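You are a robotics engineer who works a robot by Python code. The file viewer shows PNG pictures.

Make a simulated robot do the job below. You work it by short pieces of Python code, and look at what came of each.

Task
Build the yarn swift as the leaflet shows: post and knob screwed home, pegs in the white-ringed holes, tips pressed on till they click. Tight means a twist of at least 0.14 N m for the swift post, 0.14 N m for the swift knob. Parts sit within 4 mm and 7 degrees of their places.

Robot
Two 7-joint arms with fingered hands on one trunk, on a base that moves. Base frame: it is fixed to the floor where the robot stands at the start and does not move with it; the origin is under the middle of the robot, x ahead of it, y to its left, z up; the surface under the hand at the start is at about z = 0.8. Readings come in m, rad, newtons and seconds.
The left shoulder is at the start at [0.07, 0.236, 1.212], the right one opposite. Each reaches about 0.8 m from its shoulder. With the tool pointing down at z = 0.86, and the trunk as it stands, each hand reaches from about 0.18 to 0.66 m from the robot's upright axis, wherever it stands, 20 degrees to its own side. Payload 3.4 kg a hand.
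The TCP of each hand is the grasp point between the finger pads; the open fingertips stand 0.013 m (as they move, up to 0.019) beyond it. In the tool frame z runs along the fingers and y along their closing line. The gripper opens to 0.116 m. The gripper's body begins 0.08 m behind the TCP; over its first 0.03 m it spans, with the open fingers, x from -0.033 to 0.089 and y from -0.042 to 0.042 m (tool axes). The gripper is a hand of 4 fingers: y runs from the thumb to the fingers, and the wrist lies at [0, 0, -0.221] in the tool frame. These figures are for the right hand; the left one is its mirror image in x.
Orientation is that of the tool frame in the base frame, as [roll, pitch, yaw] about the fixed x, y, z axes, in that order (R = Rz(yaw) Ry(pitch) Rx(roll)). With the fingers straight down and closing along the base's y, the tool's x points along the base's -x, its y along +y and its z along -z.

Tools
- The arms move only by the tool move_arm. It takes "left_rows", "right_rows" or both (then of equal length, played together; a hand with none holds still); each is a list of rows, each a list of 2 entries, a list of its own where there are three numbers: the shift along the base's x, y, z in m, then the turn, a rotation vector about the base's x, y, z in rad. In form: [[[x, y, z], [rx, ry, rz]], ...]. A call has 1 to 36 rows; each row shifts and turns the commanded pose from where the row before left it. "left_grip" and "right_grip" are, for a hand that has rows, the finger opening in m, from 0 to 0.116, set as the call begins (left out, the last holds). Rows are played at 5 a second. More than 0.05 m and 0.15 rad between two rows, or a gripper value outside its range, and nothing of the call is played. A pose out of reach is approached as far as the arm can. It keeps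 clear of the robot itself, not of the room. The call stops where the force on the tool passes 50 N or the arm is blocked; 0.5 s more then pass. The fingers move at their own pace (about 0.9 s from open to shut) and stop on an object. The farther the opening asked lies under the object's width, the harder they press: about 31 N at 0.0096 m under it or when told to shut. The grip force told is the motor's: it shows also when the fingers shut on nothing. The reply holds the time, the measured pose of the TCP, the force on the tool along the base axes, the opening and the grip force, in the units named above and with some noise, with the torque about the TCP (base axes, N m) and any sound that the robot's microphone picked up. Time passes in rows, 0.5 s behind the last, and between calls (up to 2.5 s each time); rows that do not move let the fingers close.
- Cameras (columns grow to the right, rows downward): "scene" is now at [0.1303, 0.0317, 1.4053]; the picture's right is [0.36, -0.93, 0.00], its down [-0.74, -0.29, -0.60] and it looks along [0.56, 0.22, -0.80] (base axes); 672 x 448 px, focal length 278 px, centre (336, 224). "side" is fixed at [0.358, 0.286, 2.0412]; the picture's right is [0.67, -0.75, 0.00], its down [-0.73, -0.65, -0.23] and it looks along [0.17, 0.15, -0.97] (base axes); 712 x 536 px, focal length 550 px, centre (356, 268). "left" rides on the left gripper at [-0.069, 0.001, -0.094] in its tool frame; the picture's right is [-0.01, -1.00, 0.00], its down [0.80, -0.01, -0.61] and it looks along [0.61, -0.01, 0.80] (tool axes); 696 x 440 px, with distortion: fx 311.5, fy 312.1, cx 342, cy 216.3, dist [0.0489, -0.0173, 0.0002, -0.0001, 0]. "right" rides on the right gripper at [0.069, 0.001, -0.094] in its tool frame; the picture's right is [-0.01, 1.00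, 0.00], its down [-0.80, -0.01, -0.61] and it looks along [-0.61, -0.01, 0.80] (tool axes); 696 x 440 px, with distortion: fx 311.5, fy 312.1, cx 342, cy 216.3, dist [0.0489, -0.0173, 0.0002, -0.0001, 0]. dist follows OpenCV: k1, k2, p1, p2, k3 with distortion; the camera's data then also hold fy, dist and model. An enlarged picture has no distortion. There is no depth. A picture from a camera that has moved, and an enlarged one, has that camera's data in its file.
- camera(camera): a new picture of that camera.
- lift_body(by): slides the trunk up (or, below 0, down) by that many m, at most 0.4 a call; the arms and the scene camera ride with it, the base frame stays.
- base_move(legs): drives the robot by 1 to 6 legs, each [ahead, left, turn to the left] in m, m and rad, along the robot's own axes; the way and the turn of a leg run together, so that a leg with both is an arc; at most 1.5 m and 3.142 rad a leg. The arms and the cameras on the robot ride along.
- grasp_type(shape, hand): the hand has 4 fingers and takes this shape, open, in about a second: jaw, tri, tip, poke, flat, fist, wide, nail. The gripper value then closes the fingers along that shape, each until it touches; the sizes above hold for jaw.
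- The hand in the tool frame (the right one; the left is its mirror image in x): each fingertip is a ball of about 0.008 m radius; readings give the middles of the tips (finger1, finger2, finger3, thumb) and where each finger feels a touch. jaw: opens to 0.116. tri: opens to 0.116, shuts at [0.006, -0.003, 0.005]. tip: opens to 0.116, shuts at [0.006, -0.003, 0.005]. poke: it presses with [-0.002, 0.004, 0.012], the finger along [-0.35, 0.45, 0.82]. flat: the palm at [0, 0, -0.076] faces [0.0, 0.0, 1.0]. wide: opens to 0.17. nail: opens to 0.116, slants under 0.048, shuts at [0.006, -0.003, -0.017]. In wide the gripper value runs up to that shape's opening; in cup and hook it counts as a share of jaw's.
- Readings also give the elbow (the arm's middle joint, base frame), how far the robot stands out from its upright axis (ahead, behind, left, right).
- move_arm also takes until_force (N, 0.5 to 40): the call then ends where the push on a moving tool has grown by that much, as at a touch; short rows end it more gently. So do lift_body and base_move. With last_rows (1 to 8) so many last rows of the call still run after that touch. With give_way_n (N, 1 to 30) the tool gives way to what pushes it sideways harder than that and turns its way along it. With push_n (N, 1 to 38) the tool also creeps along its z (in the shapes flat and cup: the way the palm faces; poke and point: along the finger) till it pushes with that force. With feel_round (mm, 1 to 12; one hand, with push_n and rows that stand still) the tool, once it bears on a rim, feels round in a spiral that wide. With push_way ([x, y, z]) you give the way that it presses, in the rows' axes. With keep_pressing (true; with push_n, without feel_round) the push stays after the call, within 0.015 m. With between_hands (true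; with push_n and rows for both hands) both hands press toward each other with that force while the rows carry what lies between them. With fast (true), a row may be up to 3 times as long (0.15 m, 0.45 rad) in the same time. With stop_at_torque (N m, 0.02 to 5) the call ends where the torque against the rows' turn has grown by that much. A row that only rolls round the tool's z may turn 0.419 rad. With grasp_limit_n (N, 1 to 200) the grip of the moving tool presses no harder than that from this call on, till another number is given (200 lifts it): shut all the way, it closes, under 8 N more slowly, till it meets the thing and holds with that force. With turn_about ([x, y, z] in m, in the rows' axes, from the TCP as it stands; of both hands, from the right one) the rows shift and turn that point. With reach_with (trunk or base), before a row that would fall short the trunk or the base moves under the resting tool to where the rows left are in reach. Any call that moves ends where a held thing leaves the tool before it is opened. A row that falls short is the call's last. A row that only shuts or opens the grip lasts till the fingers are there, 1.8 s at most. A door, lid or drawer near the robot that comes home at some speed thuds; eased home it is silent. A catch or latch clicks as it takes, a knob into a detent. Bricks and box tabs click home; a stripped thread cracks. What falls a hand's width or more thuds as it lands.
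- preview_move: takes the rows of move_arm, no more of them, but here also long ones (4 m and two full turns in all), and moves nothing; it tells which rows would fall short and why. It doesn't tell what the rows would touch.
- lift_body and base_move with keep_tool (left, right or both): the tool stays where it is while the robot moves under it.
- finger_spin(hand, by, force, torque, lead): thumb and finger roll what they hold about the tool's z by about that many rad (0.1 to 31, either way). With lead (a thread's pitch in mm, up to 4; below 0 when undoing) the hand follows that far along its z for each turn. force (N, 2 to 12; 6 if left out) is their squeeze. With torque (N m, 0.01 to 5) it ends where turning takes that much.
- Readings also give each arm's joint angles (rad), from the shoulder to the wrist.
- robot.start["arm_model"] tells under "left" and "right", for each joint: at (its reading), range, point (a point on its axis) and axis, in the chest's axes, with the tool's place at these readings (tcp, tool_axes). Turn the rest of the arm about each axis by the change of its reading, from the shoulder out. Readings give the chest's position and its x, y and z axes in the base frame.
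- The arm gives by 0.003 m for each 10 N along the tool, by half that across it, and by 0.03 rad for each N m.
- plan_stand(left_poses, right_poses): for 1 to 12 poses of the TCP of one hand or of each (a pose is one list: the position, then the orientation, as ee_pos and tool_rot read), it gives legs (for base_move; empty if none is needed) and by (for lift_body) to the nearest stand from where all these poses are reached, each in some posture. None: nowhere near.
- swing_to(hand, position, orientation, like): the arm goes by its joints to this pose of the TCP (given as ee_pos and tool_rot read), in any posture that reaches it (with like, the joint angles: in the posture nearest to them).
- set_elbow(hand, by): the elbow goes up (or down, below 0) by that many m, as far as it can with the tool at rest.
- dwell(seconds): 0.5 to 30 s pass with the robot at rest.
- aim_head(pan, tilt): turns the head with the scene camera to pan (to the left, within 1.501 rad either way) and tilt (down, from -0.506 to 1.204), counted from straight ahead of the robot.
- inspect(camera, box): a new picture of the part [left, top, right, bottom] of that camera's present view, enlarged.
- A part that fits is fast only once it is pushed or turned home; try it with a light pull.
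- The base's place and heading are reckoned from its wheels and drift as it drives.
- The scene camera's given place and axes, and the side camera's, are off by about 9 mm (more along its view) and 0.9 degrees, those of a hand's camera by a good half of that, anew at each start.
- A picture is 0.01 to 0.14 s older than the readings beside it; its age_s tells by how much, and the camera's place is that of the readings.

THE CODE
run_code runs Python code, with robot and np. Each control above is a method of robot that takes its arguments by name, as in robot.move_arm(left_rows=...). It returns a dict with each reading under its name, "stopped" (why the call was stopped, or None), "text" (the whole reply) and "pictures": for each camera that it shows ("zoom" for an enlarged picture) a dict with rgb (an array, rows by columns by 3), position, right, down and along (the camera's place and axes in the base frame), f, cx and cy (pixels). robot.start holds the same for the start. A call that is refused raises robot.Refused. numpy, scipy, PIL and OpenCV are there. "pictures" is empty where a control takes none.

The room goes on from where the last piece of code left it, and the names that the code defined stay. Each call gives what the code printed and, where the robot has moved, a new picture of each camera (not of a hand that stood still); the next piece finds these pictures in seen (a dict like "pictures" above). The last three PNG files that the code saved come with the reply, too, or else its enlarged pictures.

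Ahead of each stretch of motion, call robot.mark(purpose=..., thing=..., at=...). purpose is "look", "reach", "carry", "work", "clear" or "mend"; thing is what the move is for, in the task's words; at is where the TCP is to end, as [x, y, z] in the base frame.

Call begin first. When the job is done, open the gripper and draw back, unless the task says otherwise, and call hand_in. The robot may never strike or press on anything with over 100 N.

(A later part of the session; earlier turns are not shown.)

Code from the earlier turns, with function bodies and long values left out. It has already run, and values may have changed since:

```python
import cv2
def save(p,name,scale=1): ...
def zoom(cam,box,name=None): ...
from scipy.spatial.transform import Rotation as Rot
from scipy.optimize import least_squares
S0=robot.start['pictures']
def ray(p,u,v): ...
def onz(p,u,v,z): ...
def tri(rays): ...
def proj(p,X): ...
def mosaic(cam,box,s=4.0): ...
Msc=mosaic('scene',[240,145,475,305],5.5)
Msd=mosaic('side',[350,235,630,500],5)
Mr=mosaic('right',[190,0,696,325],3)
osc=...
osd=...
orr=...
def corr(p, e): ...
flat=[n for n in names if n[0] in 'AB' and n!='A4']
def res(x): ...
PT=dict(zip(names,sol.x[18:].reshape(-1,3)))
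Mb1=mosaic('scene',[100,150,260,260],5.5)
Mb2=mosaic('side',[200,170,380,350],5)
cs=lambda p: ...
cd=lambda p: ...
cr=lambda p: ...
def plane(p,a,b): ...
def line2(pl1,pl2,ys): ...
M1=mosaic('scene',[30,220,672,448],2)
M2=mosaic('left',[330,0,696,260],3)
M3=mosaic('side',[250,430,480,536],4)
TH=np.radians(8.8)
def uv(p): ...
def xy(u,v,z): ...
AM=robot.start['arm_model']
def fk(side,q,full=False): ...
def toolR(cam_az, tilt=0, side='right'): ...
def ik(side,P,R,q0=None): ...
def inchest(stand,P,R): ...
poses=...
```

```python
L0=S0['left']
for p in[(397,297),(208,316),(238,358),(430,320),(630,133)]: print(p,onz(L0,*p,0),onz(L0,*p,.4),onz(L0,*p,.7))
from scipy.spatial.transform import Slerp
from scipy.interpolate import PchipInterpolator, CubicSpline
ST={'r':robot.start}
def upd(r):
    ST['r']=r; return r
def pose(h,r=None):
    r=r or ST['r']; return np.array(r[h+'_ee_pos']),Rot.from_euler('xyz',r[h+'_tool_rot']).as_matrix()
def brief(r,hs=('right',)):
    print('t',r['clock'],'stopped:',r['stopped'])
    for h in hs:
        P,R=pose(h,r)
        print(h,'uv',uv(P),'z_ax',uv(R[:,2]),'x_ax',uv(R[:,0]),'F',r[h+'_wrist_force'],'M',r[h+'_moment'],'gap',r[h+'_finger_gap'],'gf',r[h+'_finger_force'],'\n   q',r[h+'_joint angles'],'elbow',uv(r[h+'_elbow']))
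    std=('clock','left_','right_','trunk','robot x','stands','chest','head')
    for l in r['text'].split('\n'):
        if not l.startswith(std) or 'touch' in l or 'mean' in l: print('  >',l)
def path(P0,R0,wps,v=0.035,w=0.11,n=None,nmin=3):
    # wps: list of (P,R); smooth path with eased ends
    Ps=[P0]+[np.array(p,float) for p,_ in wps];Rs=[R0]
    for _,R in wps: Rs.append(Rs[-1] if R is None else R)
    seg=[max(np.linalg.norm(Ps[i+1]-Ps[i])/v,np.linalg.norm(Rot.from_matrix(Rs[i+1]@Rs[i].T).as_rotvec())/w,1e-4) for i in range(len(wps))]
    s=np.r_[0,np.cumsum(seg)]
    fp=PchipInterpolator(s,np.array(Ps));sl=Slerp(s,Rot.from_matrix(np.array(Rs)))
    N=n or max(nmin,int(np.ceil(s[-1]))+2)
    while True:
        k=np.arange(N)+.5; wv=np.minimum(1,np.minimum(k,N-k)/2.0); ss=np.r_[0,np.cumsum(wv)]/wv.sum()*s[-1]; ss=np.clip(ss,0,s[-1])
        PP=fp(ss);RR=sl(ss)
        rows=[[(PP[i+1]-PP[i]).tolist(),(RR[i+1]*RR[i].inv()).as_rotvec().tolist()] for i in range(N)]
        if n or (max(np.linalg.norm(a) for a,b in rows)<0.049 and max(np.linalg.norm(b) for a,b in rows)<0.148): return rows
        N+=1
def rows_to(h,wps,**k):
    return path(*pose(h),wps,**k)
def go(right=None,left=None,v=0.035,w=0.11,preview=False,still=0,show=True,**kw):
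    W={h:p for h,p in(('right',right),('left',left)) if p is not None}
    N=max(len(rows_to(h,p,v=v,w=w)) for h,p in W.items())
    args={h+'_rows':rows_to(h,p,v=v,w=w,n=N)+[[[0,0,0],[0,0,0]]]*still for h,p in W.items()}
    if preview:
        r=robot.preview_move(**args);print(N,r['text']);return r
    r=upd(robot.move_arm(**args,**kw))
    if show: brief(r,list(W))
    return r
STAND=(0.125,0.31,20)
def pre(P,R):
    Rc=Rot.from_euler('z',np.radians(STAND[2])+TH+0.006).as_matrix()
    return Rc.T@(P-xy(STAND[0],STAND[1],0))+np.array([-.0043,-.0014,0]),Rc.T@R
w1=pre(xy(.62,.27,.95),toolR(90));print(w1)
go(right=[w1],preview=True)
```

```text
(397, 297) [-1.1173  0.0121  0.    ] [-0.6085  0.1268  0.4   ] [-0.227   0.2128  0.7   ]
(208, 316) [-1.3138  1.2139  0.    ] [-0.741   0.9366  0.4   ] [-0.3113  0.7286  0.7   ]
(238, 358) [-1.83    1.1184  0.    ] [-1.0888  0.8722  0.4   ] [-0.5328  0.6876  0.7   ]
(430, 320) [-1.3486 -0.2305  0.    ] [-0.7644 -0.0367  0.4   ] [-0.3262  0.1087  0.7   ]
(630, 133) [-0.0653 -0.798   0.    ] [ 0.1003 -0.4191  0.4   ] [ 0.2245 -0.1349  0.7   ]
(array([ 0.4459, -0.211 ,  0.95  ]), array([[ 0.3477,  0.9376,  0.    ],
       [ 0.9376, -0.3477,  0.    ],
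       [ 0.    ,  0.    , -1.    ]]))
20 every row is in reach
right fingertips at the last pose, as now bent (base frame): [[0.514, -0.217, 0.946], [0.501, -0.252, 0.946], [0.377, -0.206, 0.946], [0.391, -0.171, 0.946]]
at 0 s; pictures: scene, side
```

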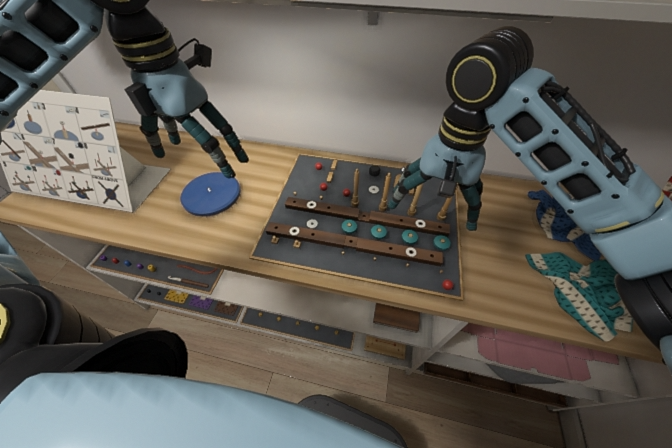

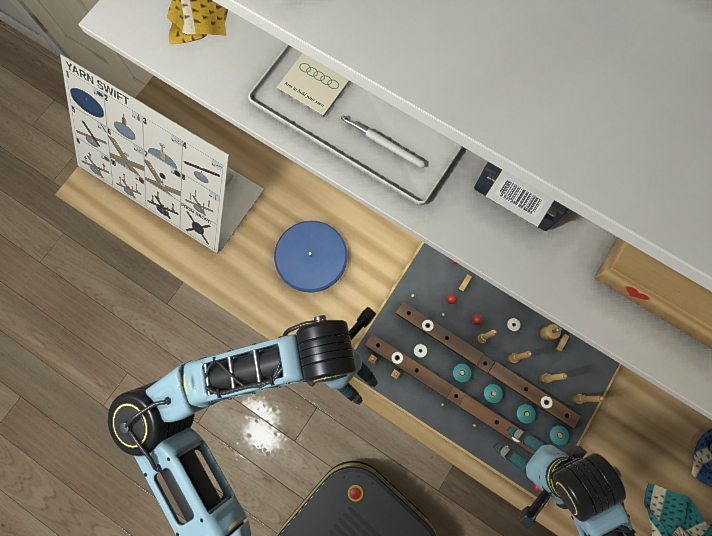

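```python
w1=pre(xy(.62,.27,.96),toolR(90))
robot.mark(purpose="reach",thing="swift post",at=xy(.62,.27,.96).round(3).tolist())
r=go(right=[w1],right_grip=0.055,w=0.135)
Mr1=mosaic('right',[100,60,600,400],2); save(Mr1,'a.png'); R1=r
x,y,h=r['robot x, y, heading']
hd=np.radians(20)+TH; T=hd-h
tgt=xy(.125,.31,0)[:2]-0.085*np.array([np.cos(hd),np.sin(hd)])
D=tgt-np.array([x,y]); a=-(h+T/2)
vb=np.array([[np.cos(a),-np.sin(a)],[np.sin(a),np.cos(a)]])@D/(np.sin(T/2)/(T/2))
print(vb,T,tgt)
r=upd(robot.base_move(legs=[[float(vb[0]),float(vb[1]),float(T)]])); print(r['text'])
```

```text
t 4.5 stopped: None
right uv [ 0.4085 -0.2755  0.9606] z_ax [ 0.0015  0.0015 -1.    ] x_ax [0.4868 0.8735 0.002 ] F [-0.9, -1.1, 0.8] M [-0.01, 0.01, -0.01] gap 0.0545 gf 0.0 
   q [1.197, 0.941, -1.222, 1.941, 1.381, -1.684, 1.304] elbow [ 0.1751 -0.4738  1.1532]
  > right joints allow a turn about the tool's z of: [1.745, -4.189]
[0.0768 0.2787] 0.508654824574367 [0.0016 0.2845]
clock: 7.0
left_ee_pos: [0.1521, 0.7892, 1.1315]
left_tool_rot: [-3.139, -0.001, -2.632]
left_wrist_force: [-0.6, -0.5, 0.2]
left_moment: [0.01, 0.0, 0.01]
left_finger_gap: 0.1158
left_finger_force: 0.1
left_shape: jaw
left_fingertips: [[-0.0191, 0.0659, 0.0053], [0.0187, 0.0656, 0.0049], [0.019, -0.066, 0.0052], [-0.019, -0.0652, 0.004]]
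left_joint angles: [1.464, 1.419, -0.979, 2.016, 1.78, -2.012, 2.211]
left_elbow: [-0.1233, 0.7925, 1.2203]
right_ee_pos: [0.494, 0.3212, 0.9602]
right_tool_rot: [-3.141, 0.0, 1.727]
right_wrist_force: [-1.0, 0.3, -0.1]
right_moment: [-0.01, 0.0, 0.0]
right_finger_gap: 0.0545
right_finger_force: 0.1
right_shape: jaw
right_fingertips: [[0.0182, 0.0351, 0.0042], [-0.0191, 0.0356, 0.0037], [-0.0198, -0.0349, 0.0035], [0.0194, -0.0354, 0.0046]]
right_joint angles: [1.196, 0.942, -1.222, 1.943, 1.382, -1.684, 1.304]
right_elbow: [0.4326, 0.0222, 1.1542]
trunk travel left (down, up): [-0.717, 0.223]
robot x, y, heading: [0.0021, 0.292, 0.513]
stands out: [0.516, 0.263, 0.571, 0.511]
chest position: [0.0053, 0.2917, 1.2105]
chest axes: [[0.8733, 0.4871, -0.0024], [-0.4871, 0.8733, -0.0015], [0.0014, 0.0025, 1.0]]
head pan, tilt: [0.37, 0.92]
at 7 s; pictures: scene, right, left, side, a.png
```

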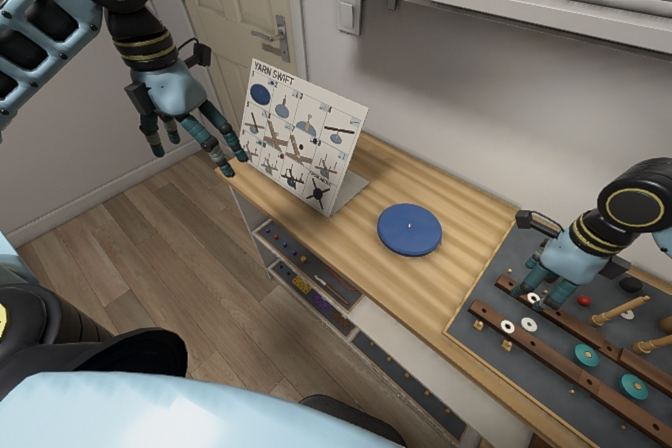

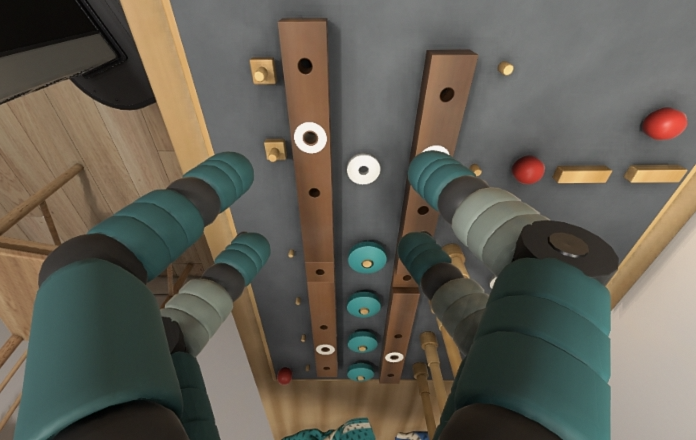

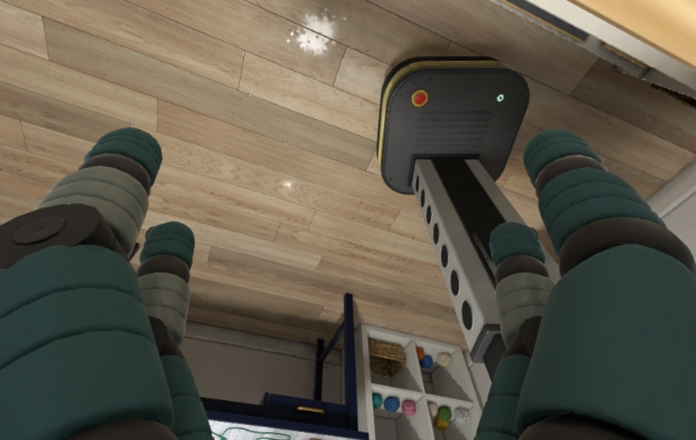

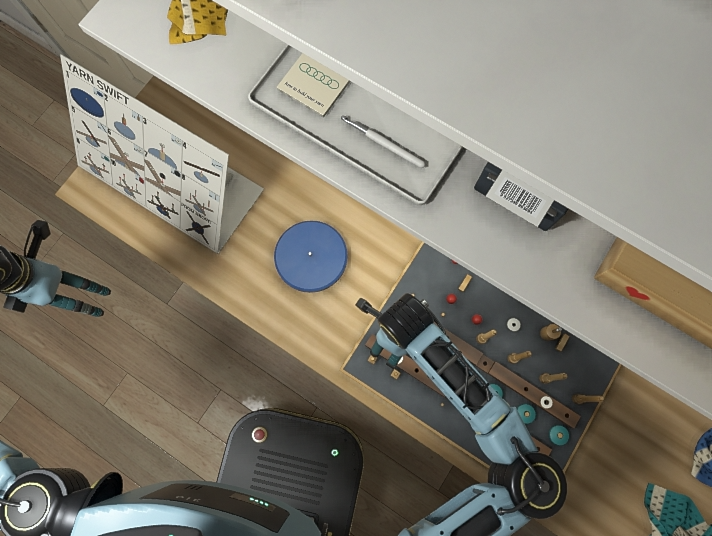

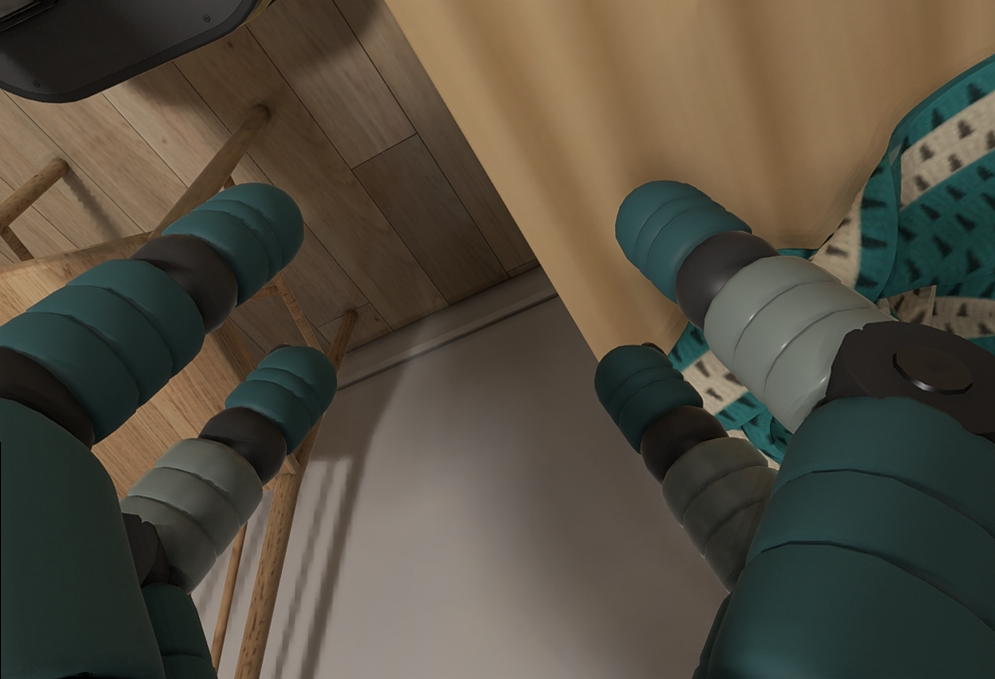

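```python
R2=ST['r']
Mr2=mosaic('right',[230,0,696,400],3); save(Mr2,'a.png')
M3=mosaic('side',[200,380,420,536],4); save(M3,'b.png')
print({k:v for k,v in Mr2.items() if k!='rgb'})
```

```text
{'position': array([0.4843, 0.3903, 1.0548]), 'right': array([0.9894, 0.1451, 0.0005]), 'down': array([ 0.115 , -0.7859,  0.6074]), 'along': array([ 0.0886, -0.6009, -0.7944]), 'f': np.float64(949.85), 'cx': np.float64(339.477440450872), 'cy': np.float64(651.2076453735144)}
at 7 s; pictures: a.png, b.png
```

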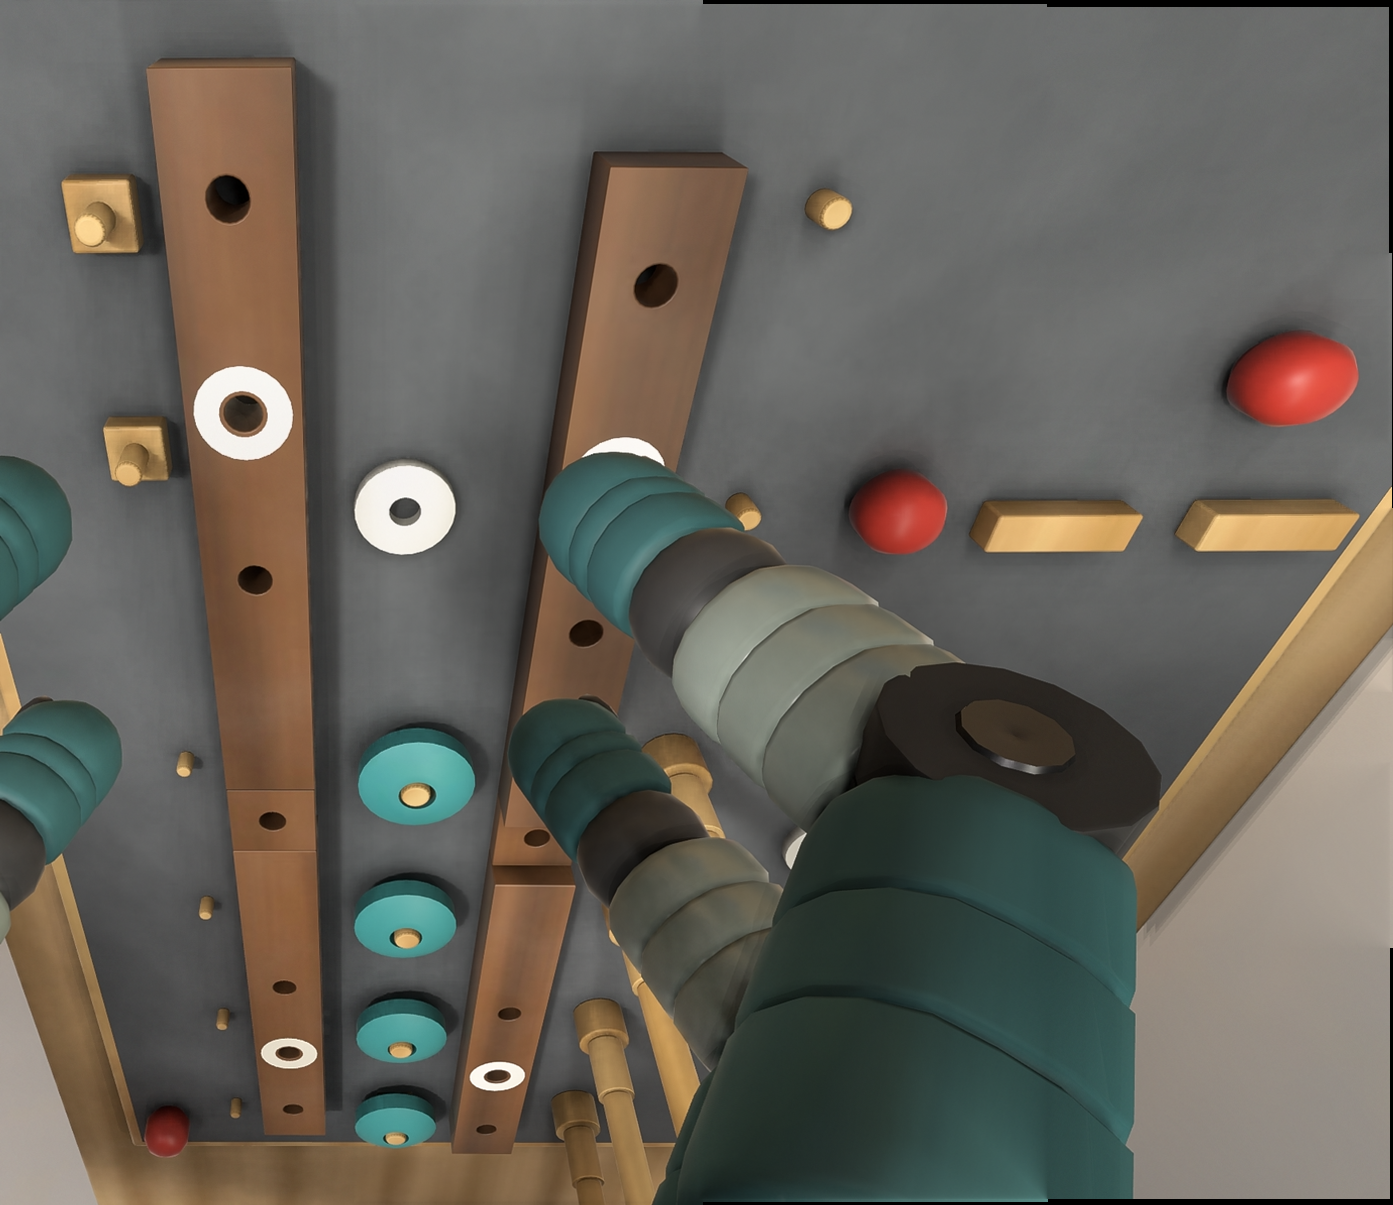

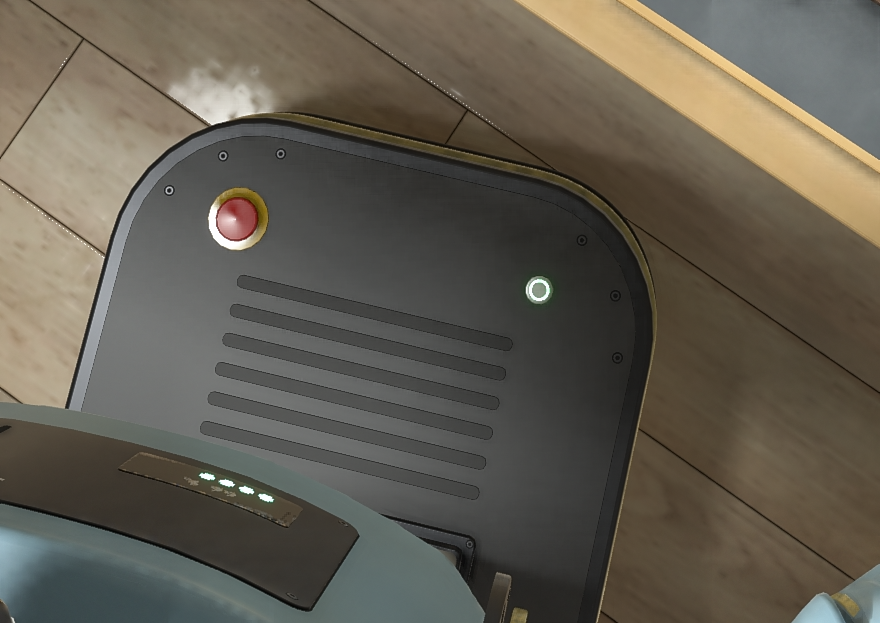

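```python
for z in(.05,.12,.2): print([uv(onz(cd(M3),*p,z)) for p in[(560,174),(590,187),(620,213),(290,112)]])
print(uv(onz(cd(M3),237,219,.229)), uv([0.0021+.141*np.cos(.519)-.116*np.sin(.519)+.004,0.292+.141*np.sin(.519)+.116*np.cos(.519)+.003,0]))
print(uv([0.0021,0.292,0]))
```

```text
[array([0.2967, 0.2477, 0.05  ]), array([0.3018, 0.2198, 0.05  ]), array([0.2978, 0.186 , 0.05  ]), array([0.2114, 0.4756, 0.05  ])]
[array([0.3003, 0.2469, 0.12  ]), array([0.3053, 0.2199, 0.12  ]), array([0.3014, 0.1874, 0.12  ]), array([0.218 , 0.4668, 0.12  ])]
[array([0.3044, 0.246 , 0.2   ]), array([0.3092, 0.2202, 0.2   ]), array([0.3055, 0.189 , 0.2   ]), array([0.2255, 0.4567, 0.2   ])]
[0.1382 0.4412 0.229 ] [0.1414 0.4493 0.    ]
[0.0467 0.2882 0.    ]
at 7 s; pictures: none, as the robot has not moved
```

```python
r=upd(robot.base_move(legs=[[0.083,0.0,0.0]])); brief(r); print(r['robot x, y, heading'])
r=upd(robot.aim_head(pan=-0.42,tilt=0.80)); print(r['head pan, tilt'])
r=upd(robot.grasp_type(shape='tip',hand='right')); print(r['text'])
```

```text
t 8.9 stopped: None
right uv [0.6148 0.2684 0.9603] z_ax [ 0.0016  0.002  -1.    ] x_ax [-0.0026  1.      0.002 ] F [0.0, 0.4, -0.8] M [-0.03, -0.02, 0.01] gap 0.0545 gf 0.2 
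   q [1.196, 0.944, -1.222, 1.944, 1.382, -1.684, 1.304] elbow [ 0.5057 -0.0154  1.1569]
[0.0754, 0.3318, 0.504]
[-0.419, 0.799]
clock: 11.3
left_ee_pos: [0.2259, 0.8286, 1.1323]
left_tool_rot: [-3.139, -0.001, -2.634]
left_wrist_force: [-0.6, -0.4, -0.5]
left_moment: [0.05, -0.03, 0.02]
left_finger_gap: 0.1158
left_finger_force: 0.1
left_shape: jaw
left_fingertips: [[-0.0191, 0.0659, 0.0053], [0.0187, 0.0656, 0.0049], [0.019, -0.066, 0.0052], [-0.019, -0.0652, 0.004]]
left_joint angles: [1.464, 1.419, -0.979, 2.018, 1.78, -2.012, 2.211]
left_elbow: [-0.0492, 0.8362, 1.2179]
right_ee_pos: [0.5677, 0.3603, 0.9601]
right_tool_rot: [-3.141, -0.002, 1.727]
right_wrist_force: [-0.2, 0.4, 0.1]
right_moment: [0.01, 0.01, -0.01]
right_finger_gap: 0.1159
right_finger_force: 0.0
right_shape: tip
right_fingertips: [[0.0186, 0.0658, 0.0046], [-0.0189, 0.0662, 0.0051], [-0.0187, -0.067, 0.005], [0.0182, -0.0656, 0.0052]]
right_joint angles: [1.196, 0.944, -1.222, 1.943, 1.382, -1.684, 1.304]
right_elbow: [0.5021, 0.0621, 1.1569]
trunk travel left (down, up): [-0.717, 0.223]
robot x, y, heading: [0.0754, 0.3318, 0.504]
stands out: [0.525, 0.263, 0.57, 0.512]
chest position: [0.0785, 0.3304, 1.21]
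chest axes: [[0.8737, 0.4865, -0.0023], [-0.4865, 0.8737, -0.0005], [0.0018, 0.0015, 1.0]]
head pan, tilt: [-0.419, 0.799]
at 11 s; pictures: scene, right, left, side
```

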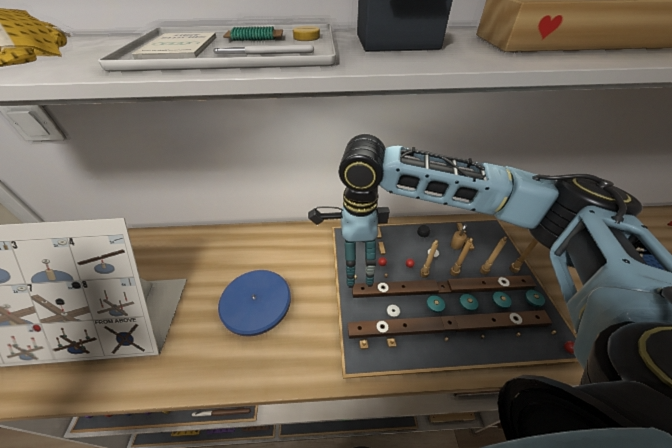

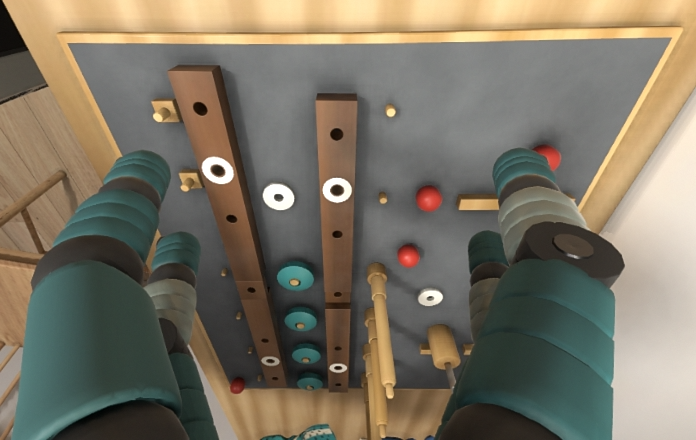

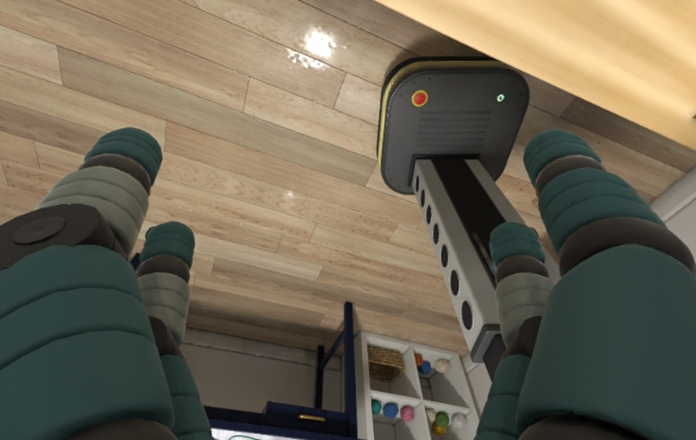

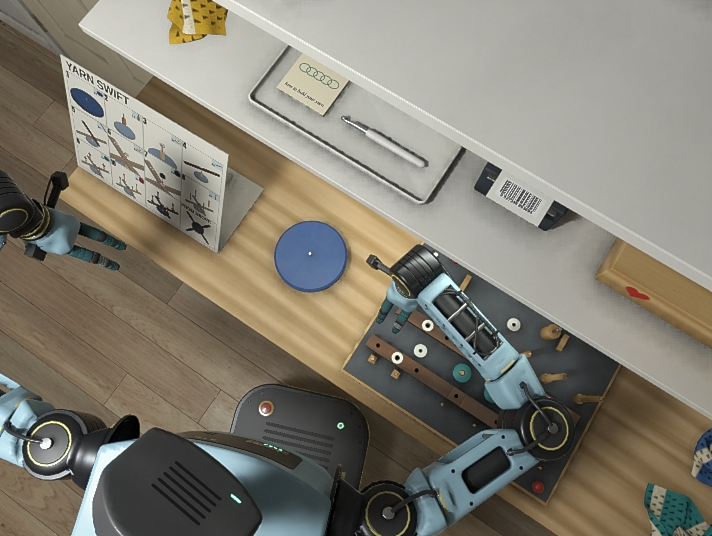

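```python
R3=ST['r']
Mr3=mosaic('right',[50,15,696,420],2.6); save(Mr3,'a.png')
Msc3=mosaic('scene',[205,190,600,385],4); save(Msc3,'b.png')
Mh=mosaic('scene',[295,75,470,300],4); save(Mh,'c.png')
for m in(Mr3,Msc3,Mh): print({k:v for k,v in m.items() if k!='rgb'},m['rgb'].shape)
```

```text
{'position': array([0.5577, 0.4294, 1.0554]), 'right': array([ 0.9894,  0.1455, -0.0007]), 'down': array([ 0.1161, -0.7868,  0.6062]), 'along': array([ 0.0876, -0.5998, -0.7954]), 'f': np.float64(819.9), 'cx': np.float64(755.4563418217434), 'cy': np.float64(522.2)} (1049, 1668, 3)
{'position': array([0.2117, 0.3634, 1.4148]), 'right': array([ 0.0883, -0.9961,  0.0013]), 'down': array([-0.7151, -0.0643, -0.696 ]), 'along': array([ 0.6934,  0.0605, -0.718 ]), 'f': np.float64(1112.3), 'cx': np.float64(524.0), 'cy': np.float64(136.0)} (779, 1580, 3)
{'position': array([0.2117, 0.3634, 1.4148]), 'right': array([ 0.0883, -0.9961,  0.0013]), 'down': array([-0.7151, -0.0643, -0.696 ]), 'along': array([ 0.6934,  0.0605, -0.718 ]), 'f': np.float64(1112.3), 'cx': np.float64(164.0), 'cy': np.float64(596.0)} (900, 700, 3)
at 11 s; pictures: a.png, b.png, c.png
```

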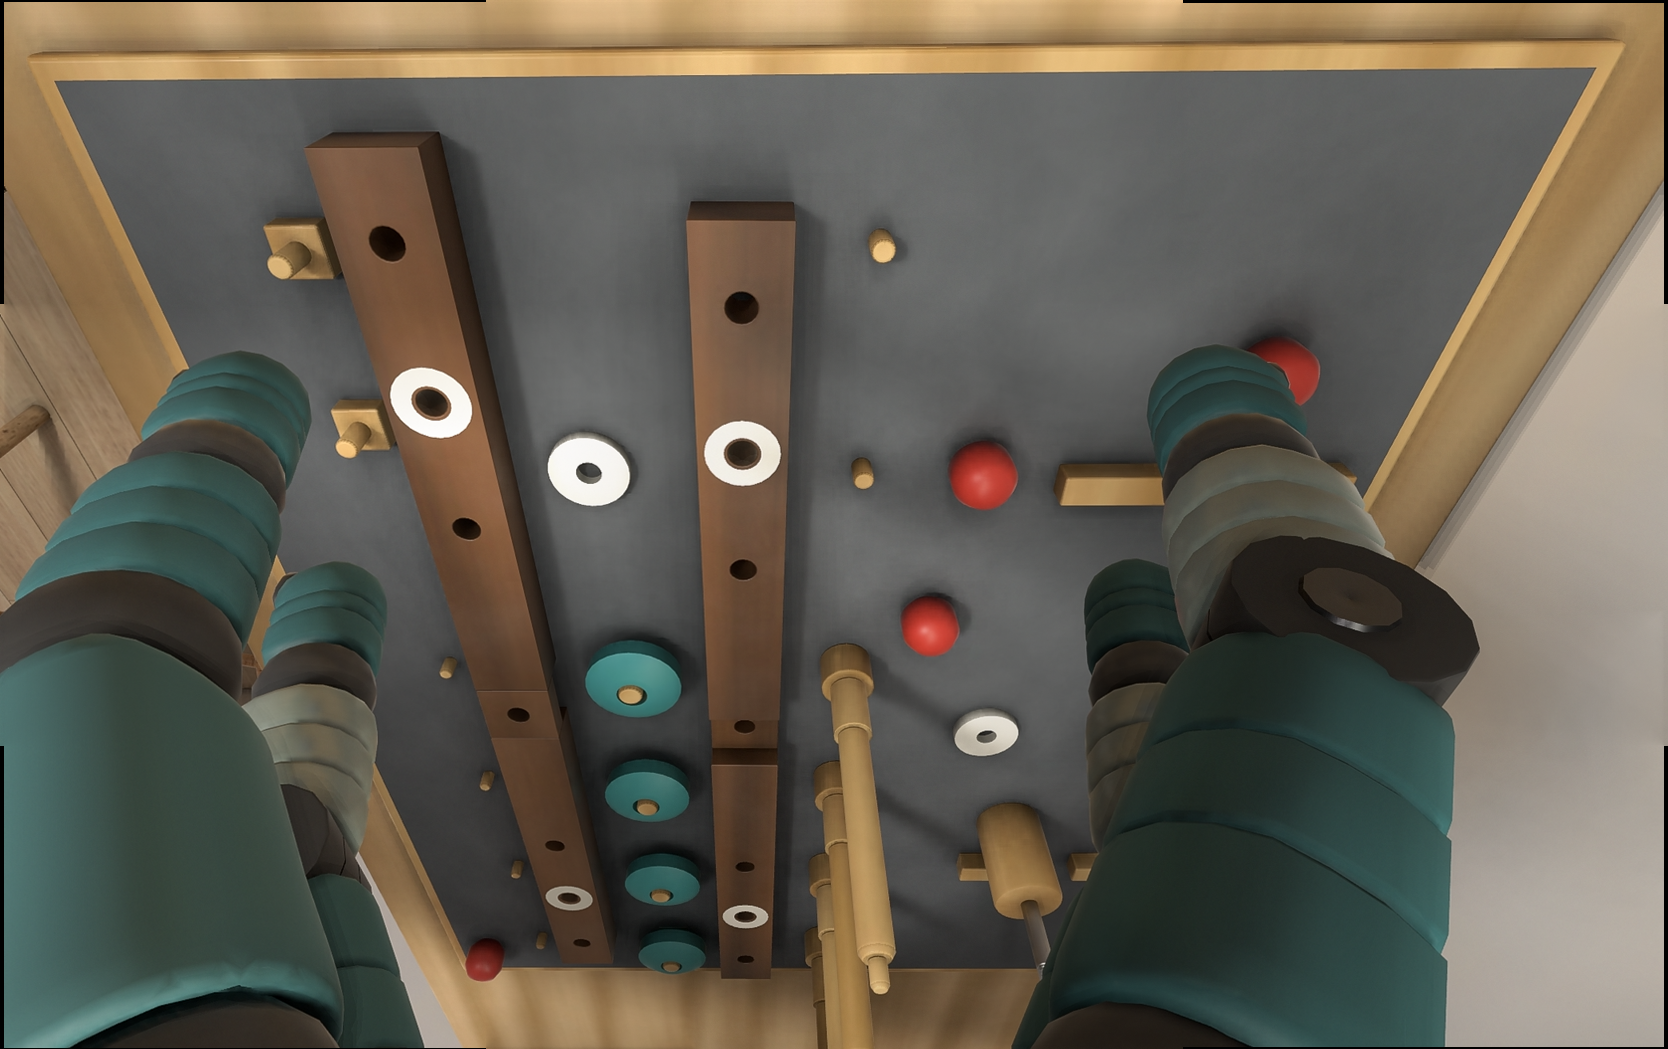

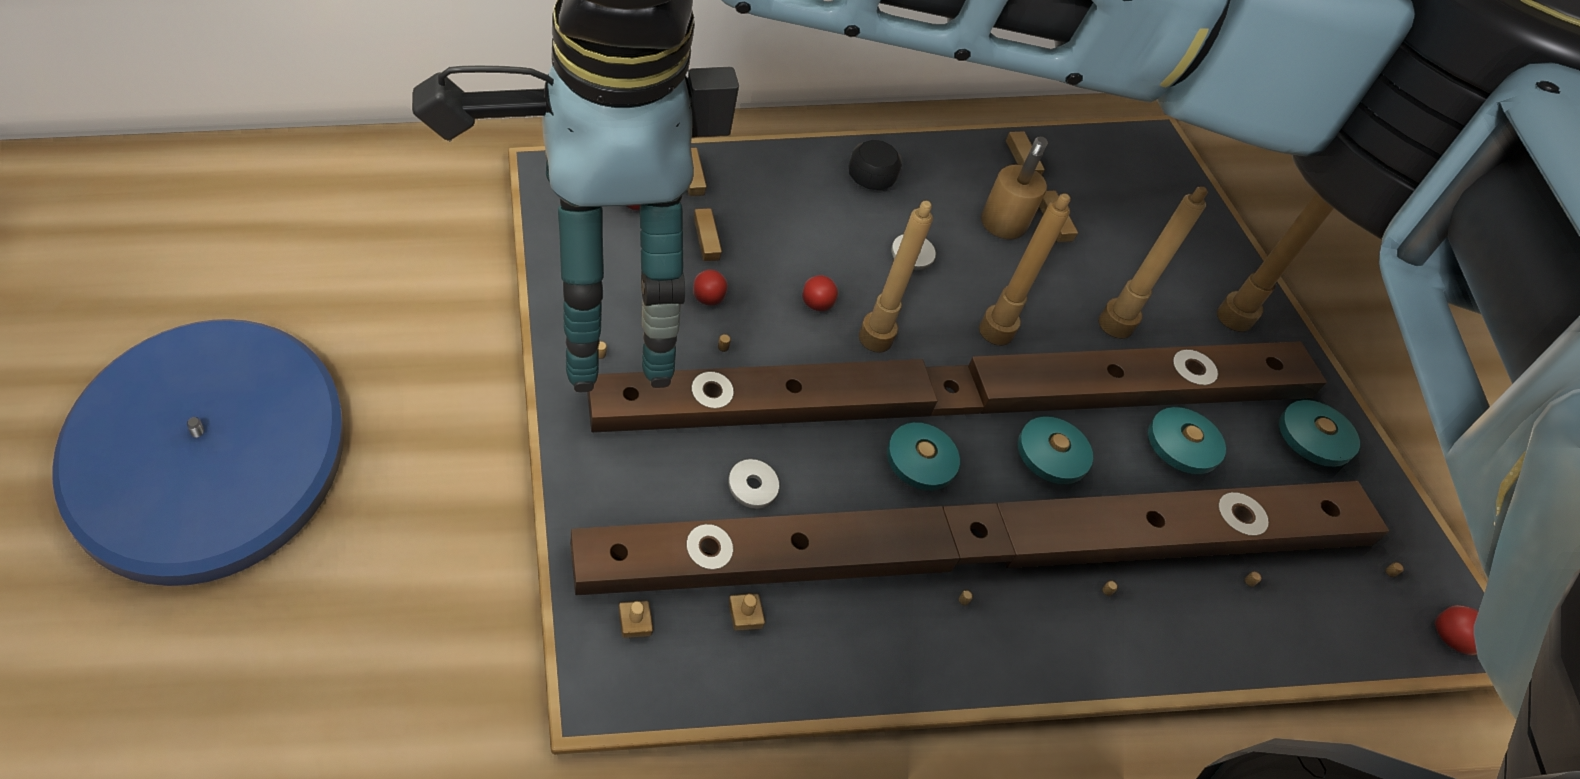

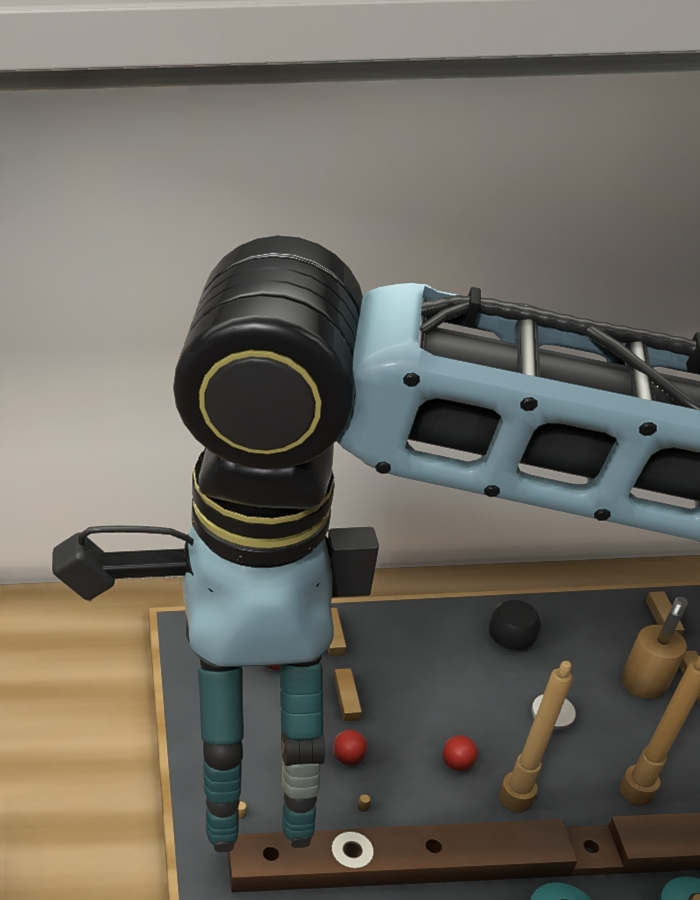

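```python
or2=dict(B1=(227.5,199),B2=(243.5,413),B3=(255,579.5),B4=(272.5,820.5),B5=(284,987),B6=(289,1053),B7=(293,1109),A1=(656,285.5),A3=(586,633),A4=(537,837.5),A5=(509.5,1013.5),A6=(497.5,1076),A7=(486.5,1129),
W1=(405,510.5),G1=(416,796),G2=(406,939),G3=(401,1050),G4=(395,1139),q1=(90,231),q2=(128,474),t1=(838,212),T1=(1292,378),T2=(898,512),T4=(166,1131))
or3=dict(B1=(387.5,243.5),B2=(431.5,402.5),B3=(466.5,528.5),B4=(518.5,714.5),B5=(555,845.5),B6=(569,898),B7=(582,942.5),A1=(742,307.5),A2=(742.5,453),A3=(743,569.5),A4=(744.5,726),A5=(745,866.5),A6=(745.5,916.5),A7=(745.5,959),
W1=(589,473),W2=(986.5,736),G1=(630.5,695),G2=(646.5,808),G3=(660.5,896),G4=(671.5,967),q1=(282,267),q2=(346,448),t1=(883.5,253),t2=(863.5,480),P1=(880,988),T2=(983.5,475),T3=(930.5,625),T4=(485,960),c3=(56,81),c2=(1596,68))
osc3=dict(A1=(630.5,393.5),A2=(712.5,389.5),A3=(793.5,386),A4=(951,386.5),A5=(1115.5,371),A6=(1195.5,367),A7=(1274.5,363.5),B1=(619,551.5),B2=(710,546),B3=(800,541),B4=(978.5,530),B5=(1155.5,519),B6=(1243.5,513.5),B7=(1330.5,508),
W1=(754,481.5),G1=(926.5,449),G2=(1060,441),G3=(1193.5,433),G4=(1326.5,425),P1=(926,204),P2=(1064.5,197),P3=(1201,190),post=(1041.5,141),T2=(710,287),T3=(820,292.5),q1=(637,607),q2=(749.5,600),t2=(724.5,338.5),c3=(563,737),c2=(518,153),stud=(194,421.5),knob=(875,164))
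osc.update(c3=(65,612),c2=(328,53),T1=(434,118),knob=(742,143))
def slim(p): return {k:v for k,v in p.items() if k!='rgb'}
VIEWS=[dict(p=slim(Msc),cam='scene',st=0,o=osc),dict(p=slim(Msd),cam='side',st=0,o=osd),dict(p=slim(Mr),cam='right',st=0,o=orr),
 dict(p=slim(Mb1),cam='scene',st=0,o=dict(stud=(597.5,209)),same=0),dict(p=slim(Mb2),cam='side',st=0,o=dict(stud=(552,419)),same=1),
 dict(p=slim(Mr2),cam='right',st=1,o=or2),dict(p=slim(Mr3),cam='right',st=2,o=or3),dict(p=slim(Msc3),cam='scene',st=2,o=osc3)]
CAMS=['scene','side','right','left']
SIGC=np.array([[.005,.005,.008,.009,.009,.009]]*2+[[.003,.003,.004,.005,.005,.005]]*2)
def stf(p,s):
    Rz=Rot.from_euler('z',s[2]).as_matrix();c=np.array([.08,.33,0]);q=dict(p)
    q['position']=Rz@(p['position']-c)+c+np.array([s[0],s[1],0])
    for k in('right','down','along'):q[k]=Rz@p[k]
    return q
def projN(p,X):
    q=X-p['position'];z=q@p['along'];return np.stack([p['f']*(q@p['right'])/z+p['cx'],p['f']*(q@p['down'])/z+p['cy']],1)
CAL={}
from scipy.sparse import lil_matrix
def BA(pr=True,spv=.0006,srv=.0012):
    cnt={}
    for V in VIEWS:
        for n in V['o']:cnt[n]=cnt.get(n,0)+1
    names=sorted(n for n in cnt if cnt[n]>=2);ix={n:i for i,n in enumerate(names)}
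    X0=np.array([tri([ray(V['p'],*V['o'][n]) for V in VIEWS if n in V['o']])[0] for n in names])
    nv=len(VIEWS);fl=[ix[n] for n in flat]
    ob=[(np.array([ix[n] for n in V['o'] if n in ix]),np.array([V['o'][n] for n in V['o'] if n in ix],float)) for V in VIEWS]
    def unpack(x): return x[:24].reshape(4,6),np.r_[x[24:30].reshape(2,3),np.zeros((1,3))],x[30:30+6*nv].reshape(nv,6),x[30+6*nv:].reshape(-1,3)
    def cam(V,j,E,S,D):
        return stf(corr(V['p'],E[CAMS.index(V['cam'])]+(D[V.get('same',j)] if V['cam']!='side' else 0)),S[V['st']])
    def res(x):
        E,S,D,X=unpack(x)
        r=[(E/SIGC).ravel(),(S[0]/[.006,.006,.012]),(S[1]/[.002,.002,.004]),(D/np.array([spv]*3+[srv]*3)).ravel()]
        for j,V in enumerate(VIEWS):
            r.append(((projN(cam(V,j,E,S,D),X[ob[j][0]])-ob[j][1])/V.get('s',0.7)).ravel())
        r.append((X[fl,2]-X[fl,2].mean())/.0002)
        return np.concatenate(r)
    sol=least_squares(res,np.r_[np.zeros(30+6*nv),X0.ravel()],loss='soft_l1',f_scale=2,x_scale=0.001,max_nfev=30)
    E,S,D,X=unpack(sol.x)
    sd=np.sqrt(np.diag(np.linalg.inv(sol.jac.T@sol.jac)));sE,_,_,sX=unpack(sd)
    CAL.update(E=E,S=S,D=D);PT.clear();PT.update(dict(zip(names,X)))
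    print('E',E*1000,'\nsE',sE[[0,2]]*1000,'\nS',S*1000,'\nD',D*1000,'sX',np.median(sX,0)*1000)
    for j,V in enumerate(VIEWS):
        e=np.linalg.norm(projN(cam(V,j,E,S,D),X[ob[j][0]])-ob[j][1],axis=1);print(j,V['cam'],'rms %.2f'%np.sqrt((e**2).mean()),[(names[i],round(a,1)) for i,a in zip(ob[j][0],e) if a>2.5])
def C(p,cam):
    q=corr(p,CAL['E'][CAMS.index(cam)])
    return stf(q,CAL['S'][0]) if cam=='side' else q
BA()
for n in PT: print(n,uv(PT[n]))
```

```text
E [[ -0.9984   0.2656  -7.5394   5.5275 -11.0148   2.2994]
 [  2.0087  -5.3346  -1.6093   4.2597 -12.7894   2.2746]
 [  4.8635  -2.4819  -1.204   -0.1054  -4.3997  -4.9955]
 [  0.       0.      -0.       0.      -0.      -0.    ]] 
sE [[2.0716 2.3924 3.2573 1.654  2.8268 3.1032]
 [1.4126 2.3322 2.45   0.9774 2.5566 3.2116]] 
S [[ 0.4576  2.4541 -0.5525]
 [ 0.9714 -0.2201  0.2573]
 [ 0.      0.      0.    ]] 
D [[ 0.0769 -0.2035 -0.0494 -0.0164  0.4873 -0.1583]
 [ 0.     -0.      0.     -0.      0.     -0.    ]
 [ 0.0253 -0.3     0.033  -0.1445 -0.3119 -0.4827]
 [-0.     -0.     -0.     -0.     -0.      0.    ]
 [ 0.      0.      0.     -0.      0.     -0.    ]
 [ 0.0815  0.192  -0.198  -0.1082  0.3861  0.1954]
 [ 0.0446  0.0097  0.1364  0.2476 -0.3064  0.021 ]
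 [-0.0913  0.2075  0.011   0.1105 -0.6691  0.1991]] sX [1.6127 1.6179 3.5972]
0 scene rms 0.44 []
1 side rms 0.41 []
2 right rms 0.44 []
3 scene rms 0.37 []
4 side rms 0.37 []
5 right rms 0.49 []
6 right rms 0.57 [('t1', np.float64(2.6))]
7 scene rms 0.42 []
A1 [0.6155 0.2476 0.8292]
A2 [0.6149 0.198  0.8293]
A3 [0.6143 0.1483 0.8292]
A4 [0.6133 0.0488 0.8199]
A5 [ 0.6122 -0.0506  0.8292]
A6 [ 0.6117 -0.1005  0.8293]
A7 [ 0.6111 -0.15    0.8292]
B1 [0.5182 0.2664 0.8293]
B2 [0.5182 0.2169 0.8293]
B3 [0.5181 0.1671 0.8292]
B4 [0.5182 0.0678 0.8292]
B5 [ 0.5181 -0.0316  0.8292]
B6 [ 0.5181 -0.0815  0.8293]
B7 [ 0.5181 -0.1311  0.8292]
G1 [0.5671 0.0818 0.8308]
G2 [0.5669 0.0027 0.8307]
G3 [ 0.5674 -0.077   0.8305]
G4 [ 0.5672 -0.1566  0.8308]
P1 [0.6565 0.0824 0.9441]
P2 [0.6564 0.0028 0.9439]
P3 [ 0.6568 -0.0767  0.9434]
P4 [ 0.6566 -0.1565  0.9431]
T1 [0.7821 0.2218 0.8216]
T2 [0.697  0.1839 0.8214]
T3 [0.6878 0.1123 0.8211]
T4 [ 0.4526 -0.1695  0.8214]
W1 [0.5606 0.1818 0.8162]
W2 [0.7232 0.0373 0.8163]
c1 [ 0.4343 -0.2005  0.8118]
c2 [0.8399 0.3046 0.8101]
c3 [0.4333 0.3039 0.8112]
knob [0.7969 0.0453 0.8235]
post [ 0.7459 -0.0349  0.8951]
q1 [0.4873 0.2604 0.8306]
q2 [0.4872 0.201  0.8308]
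s1 [0.4876 0.0817 0.818 ]
s2 [0.4874 0.0023 0.8189]
s3 [ 0.4882 -0.0774  0.8171]
s4 [ 0.4884 -0.1573  0.8168]
stud [0.6089 0.5074 0.836 ]
t1 [0.6563 0.2609 0.8205]
t2 [0.6563 0.1815 0.8207]
at 11 s; pictures: none, as the robot has not moved
```

```python
robot.mark(purpose="reach",thing="swift base",at=xy(.545,.507,.835).round(3).tolist())
r=upd(robot.grasp_type(shape='poke',hand='left')); print(r['left_fingertips'],r['left_finger_gap'],r['left_shape'])
CV=lambda j:stf(corr(VIEWS[j]['p'],CAL['E'][CAMS.index(VIEWS[j]['cam'])]+CAL['D'][VIEWS[j].get('same',j)]*(VIEWS[j]['cam']!='side')),CAL['S'][VIEWS[j]['st']])
X,e=tri([ray(CV(2),637,857),ray(CV(7),1024.5,180),ray(CV(6),1031,903),ray(CV(1),1021,481)]);print('pin base',uv(X),e)
def circ(p,c,r,n=60,ax=None):
    t=np.linspace(0,2*np.pi,n);return projN(p,np.array(c)+r*np.stack([np.cos(t),np.sin(t),0*t],1))
def overlay(rgb,p,circles=(),pts=(),box=None,sc=1,name='a.png'):
    im=rgb.copy()
    if box is not None: im=im[box[1]:box[3],box[0]:box[2]]
    o=np.array(box[:2]) if box is not None else np.zeros(2)
    im=cv2.resize(im,None,fx=sc,fy=sc,interpolation=cv2.INTER_CUBIC)
    for c,r in circles:
        for q in ((circ(p,c,r)-o+.5)*sc-.5): cv2.circle(im,(int(round(q[0])),int(round(q[1]))),1,(255,0,255),-1)
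    for X in pts:
        q=(projN(p,np.array([X]))[0]-o+.5)*sc-.5; cv2.drawMarker(im,(int(round(q[0])),int(round(q[1]))),(0,255,0),cv2.MARKER_CROSS,12,1)
    if name: save(im,name)
    return im
pc=PT['post']
at=lambda p,z:np.array([p[0],p[1],z])
overlay(Mr['rgb'],CV(2),[(at(pc,.811),.0175),(at(pc,X[2]),.0175),(pc,.004),(at(PT['knob'],.811),.017),(at(PT['knob'],.835),.014)],box=[480,700,880,970],sc=2.5)
save(zoom('side',[0,150,140,290]),'b.png')
```

```text
[[-0.0197, 0.0137, -0.0173], [0.0196, 0.0119, -0.0192], [0.0198, -0.0118, -0.0188], [-0.0031, 0.004, 0.0064]] 0.0 poke
pin base [ 0.7471 -0.0354  0.856 ] [0.0004, 0.001, 0.0005, 0.0005]
at 13 s; pictures: scene, left, side, a.png, b.png
```

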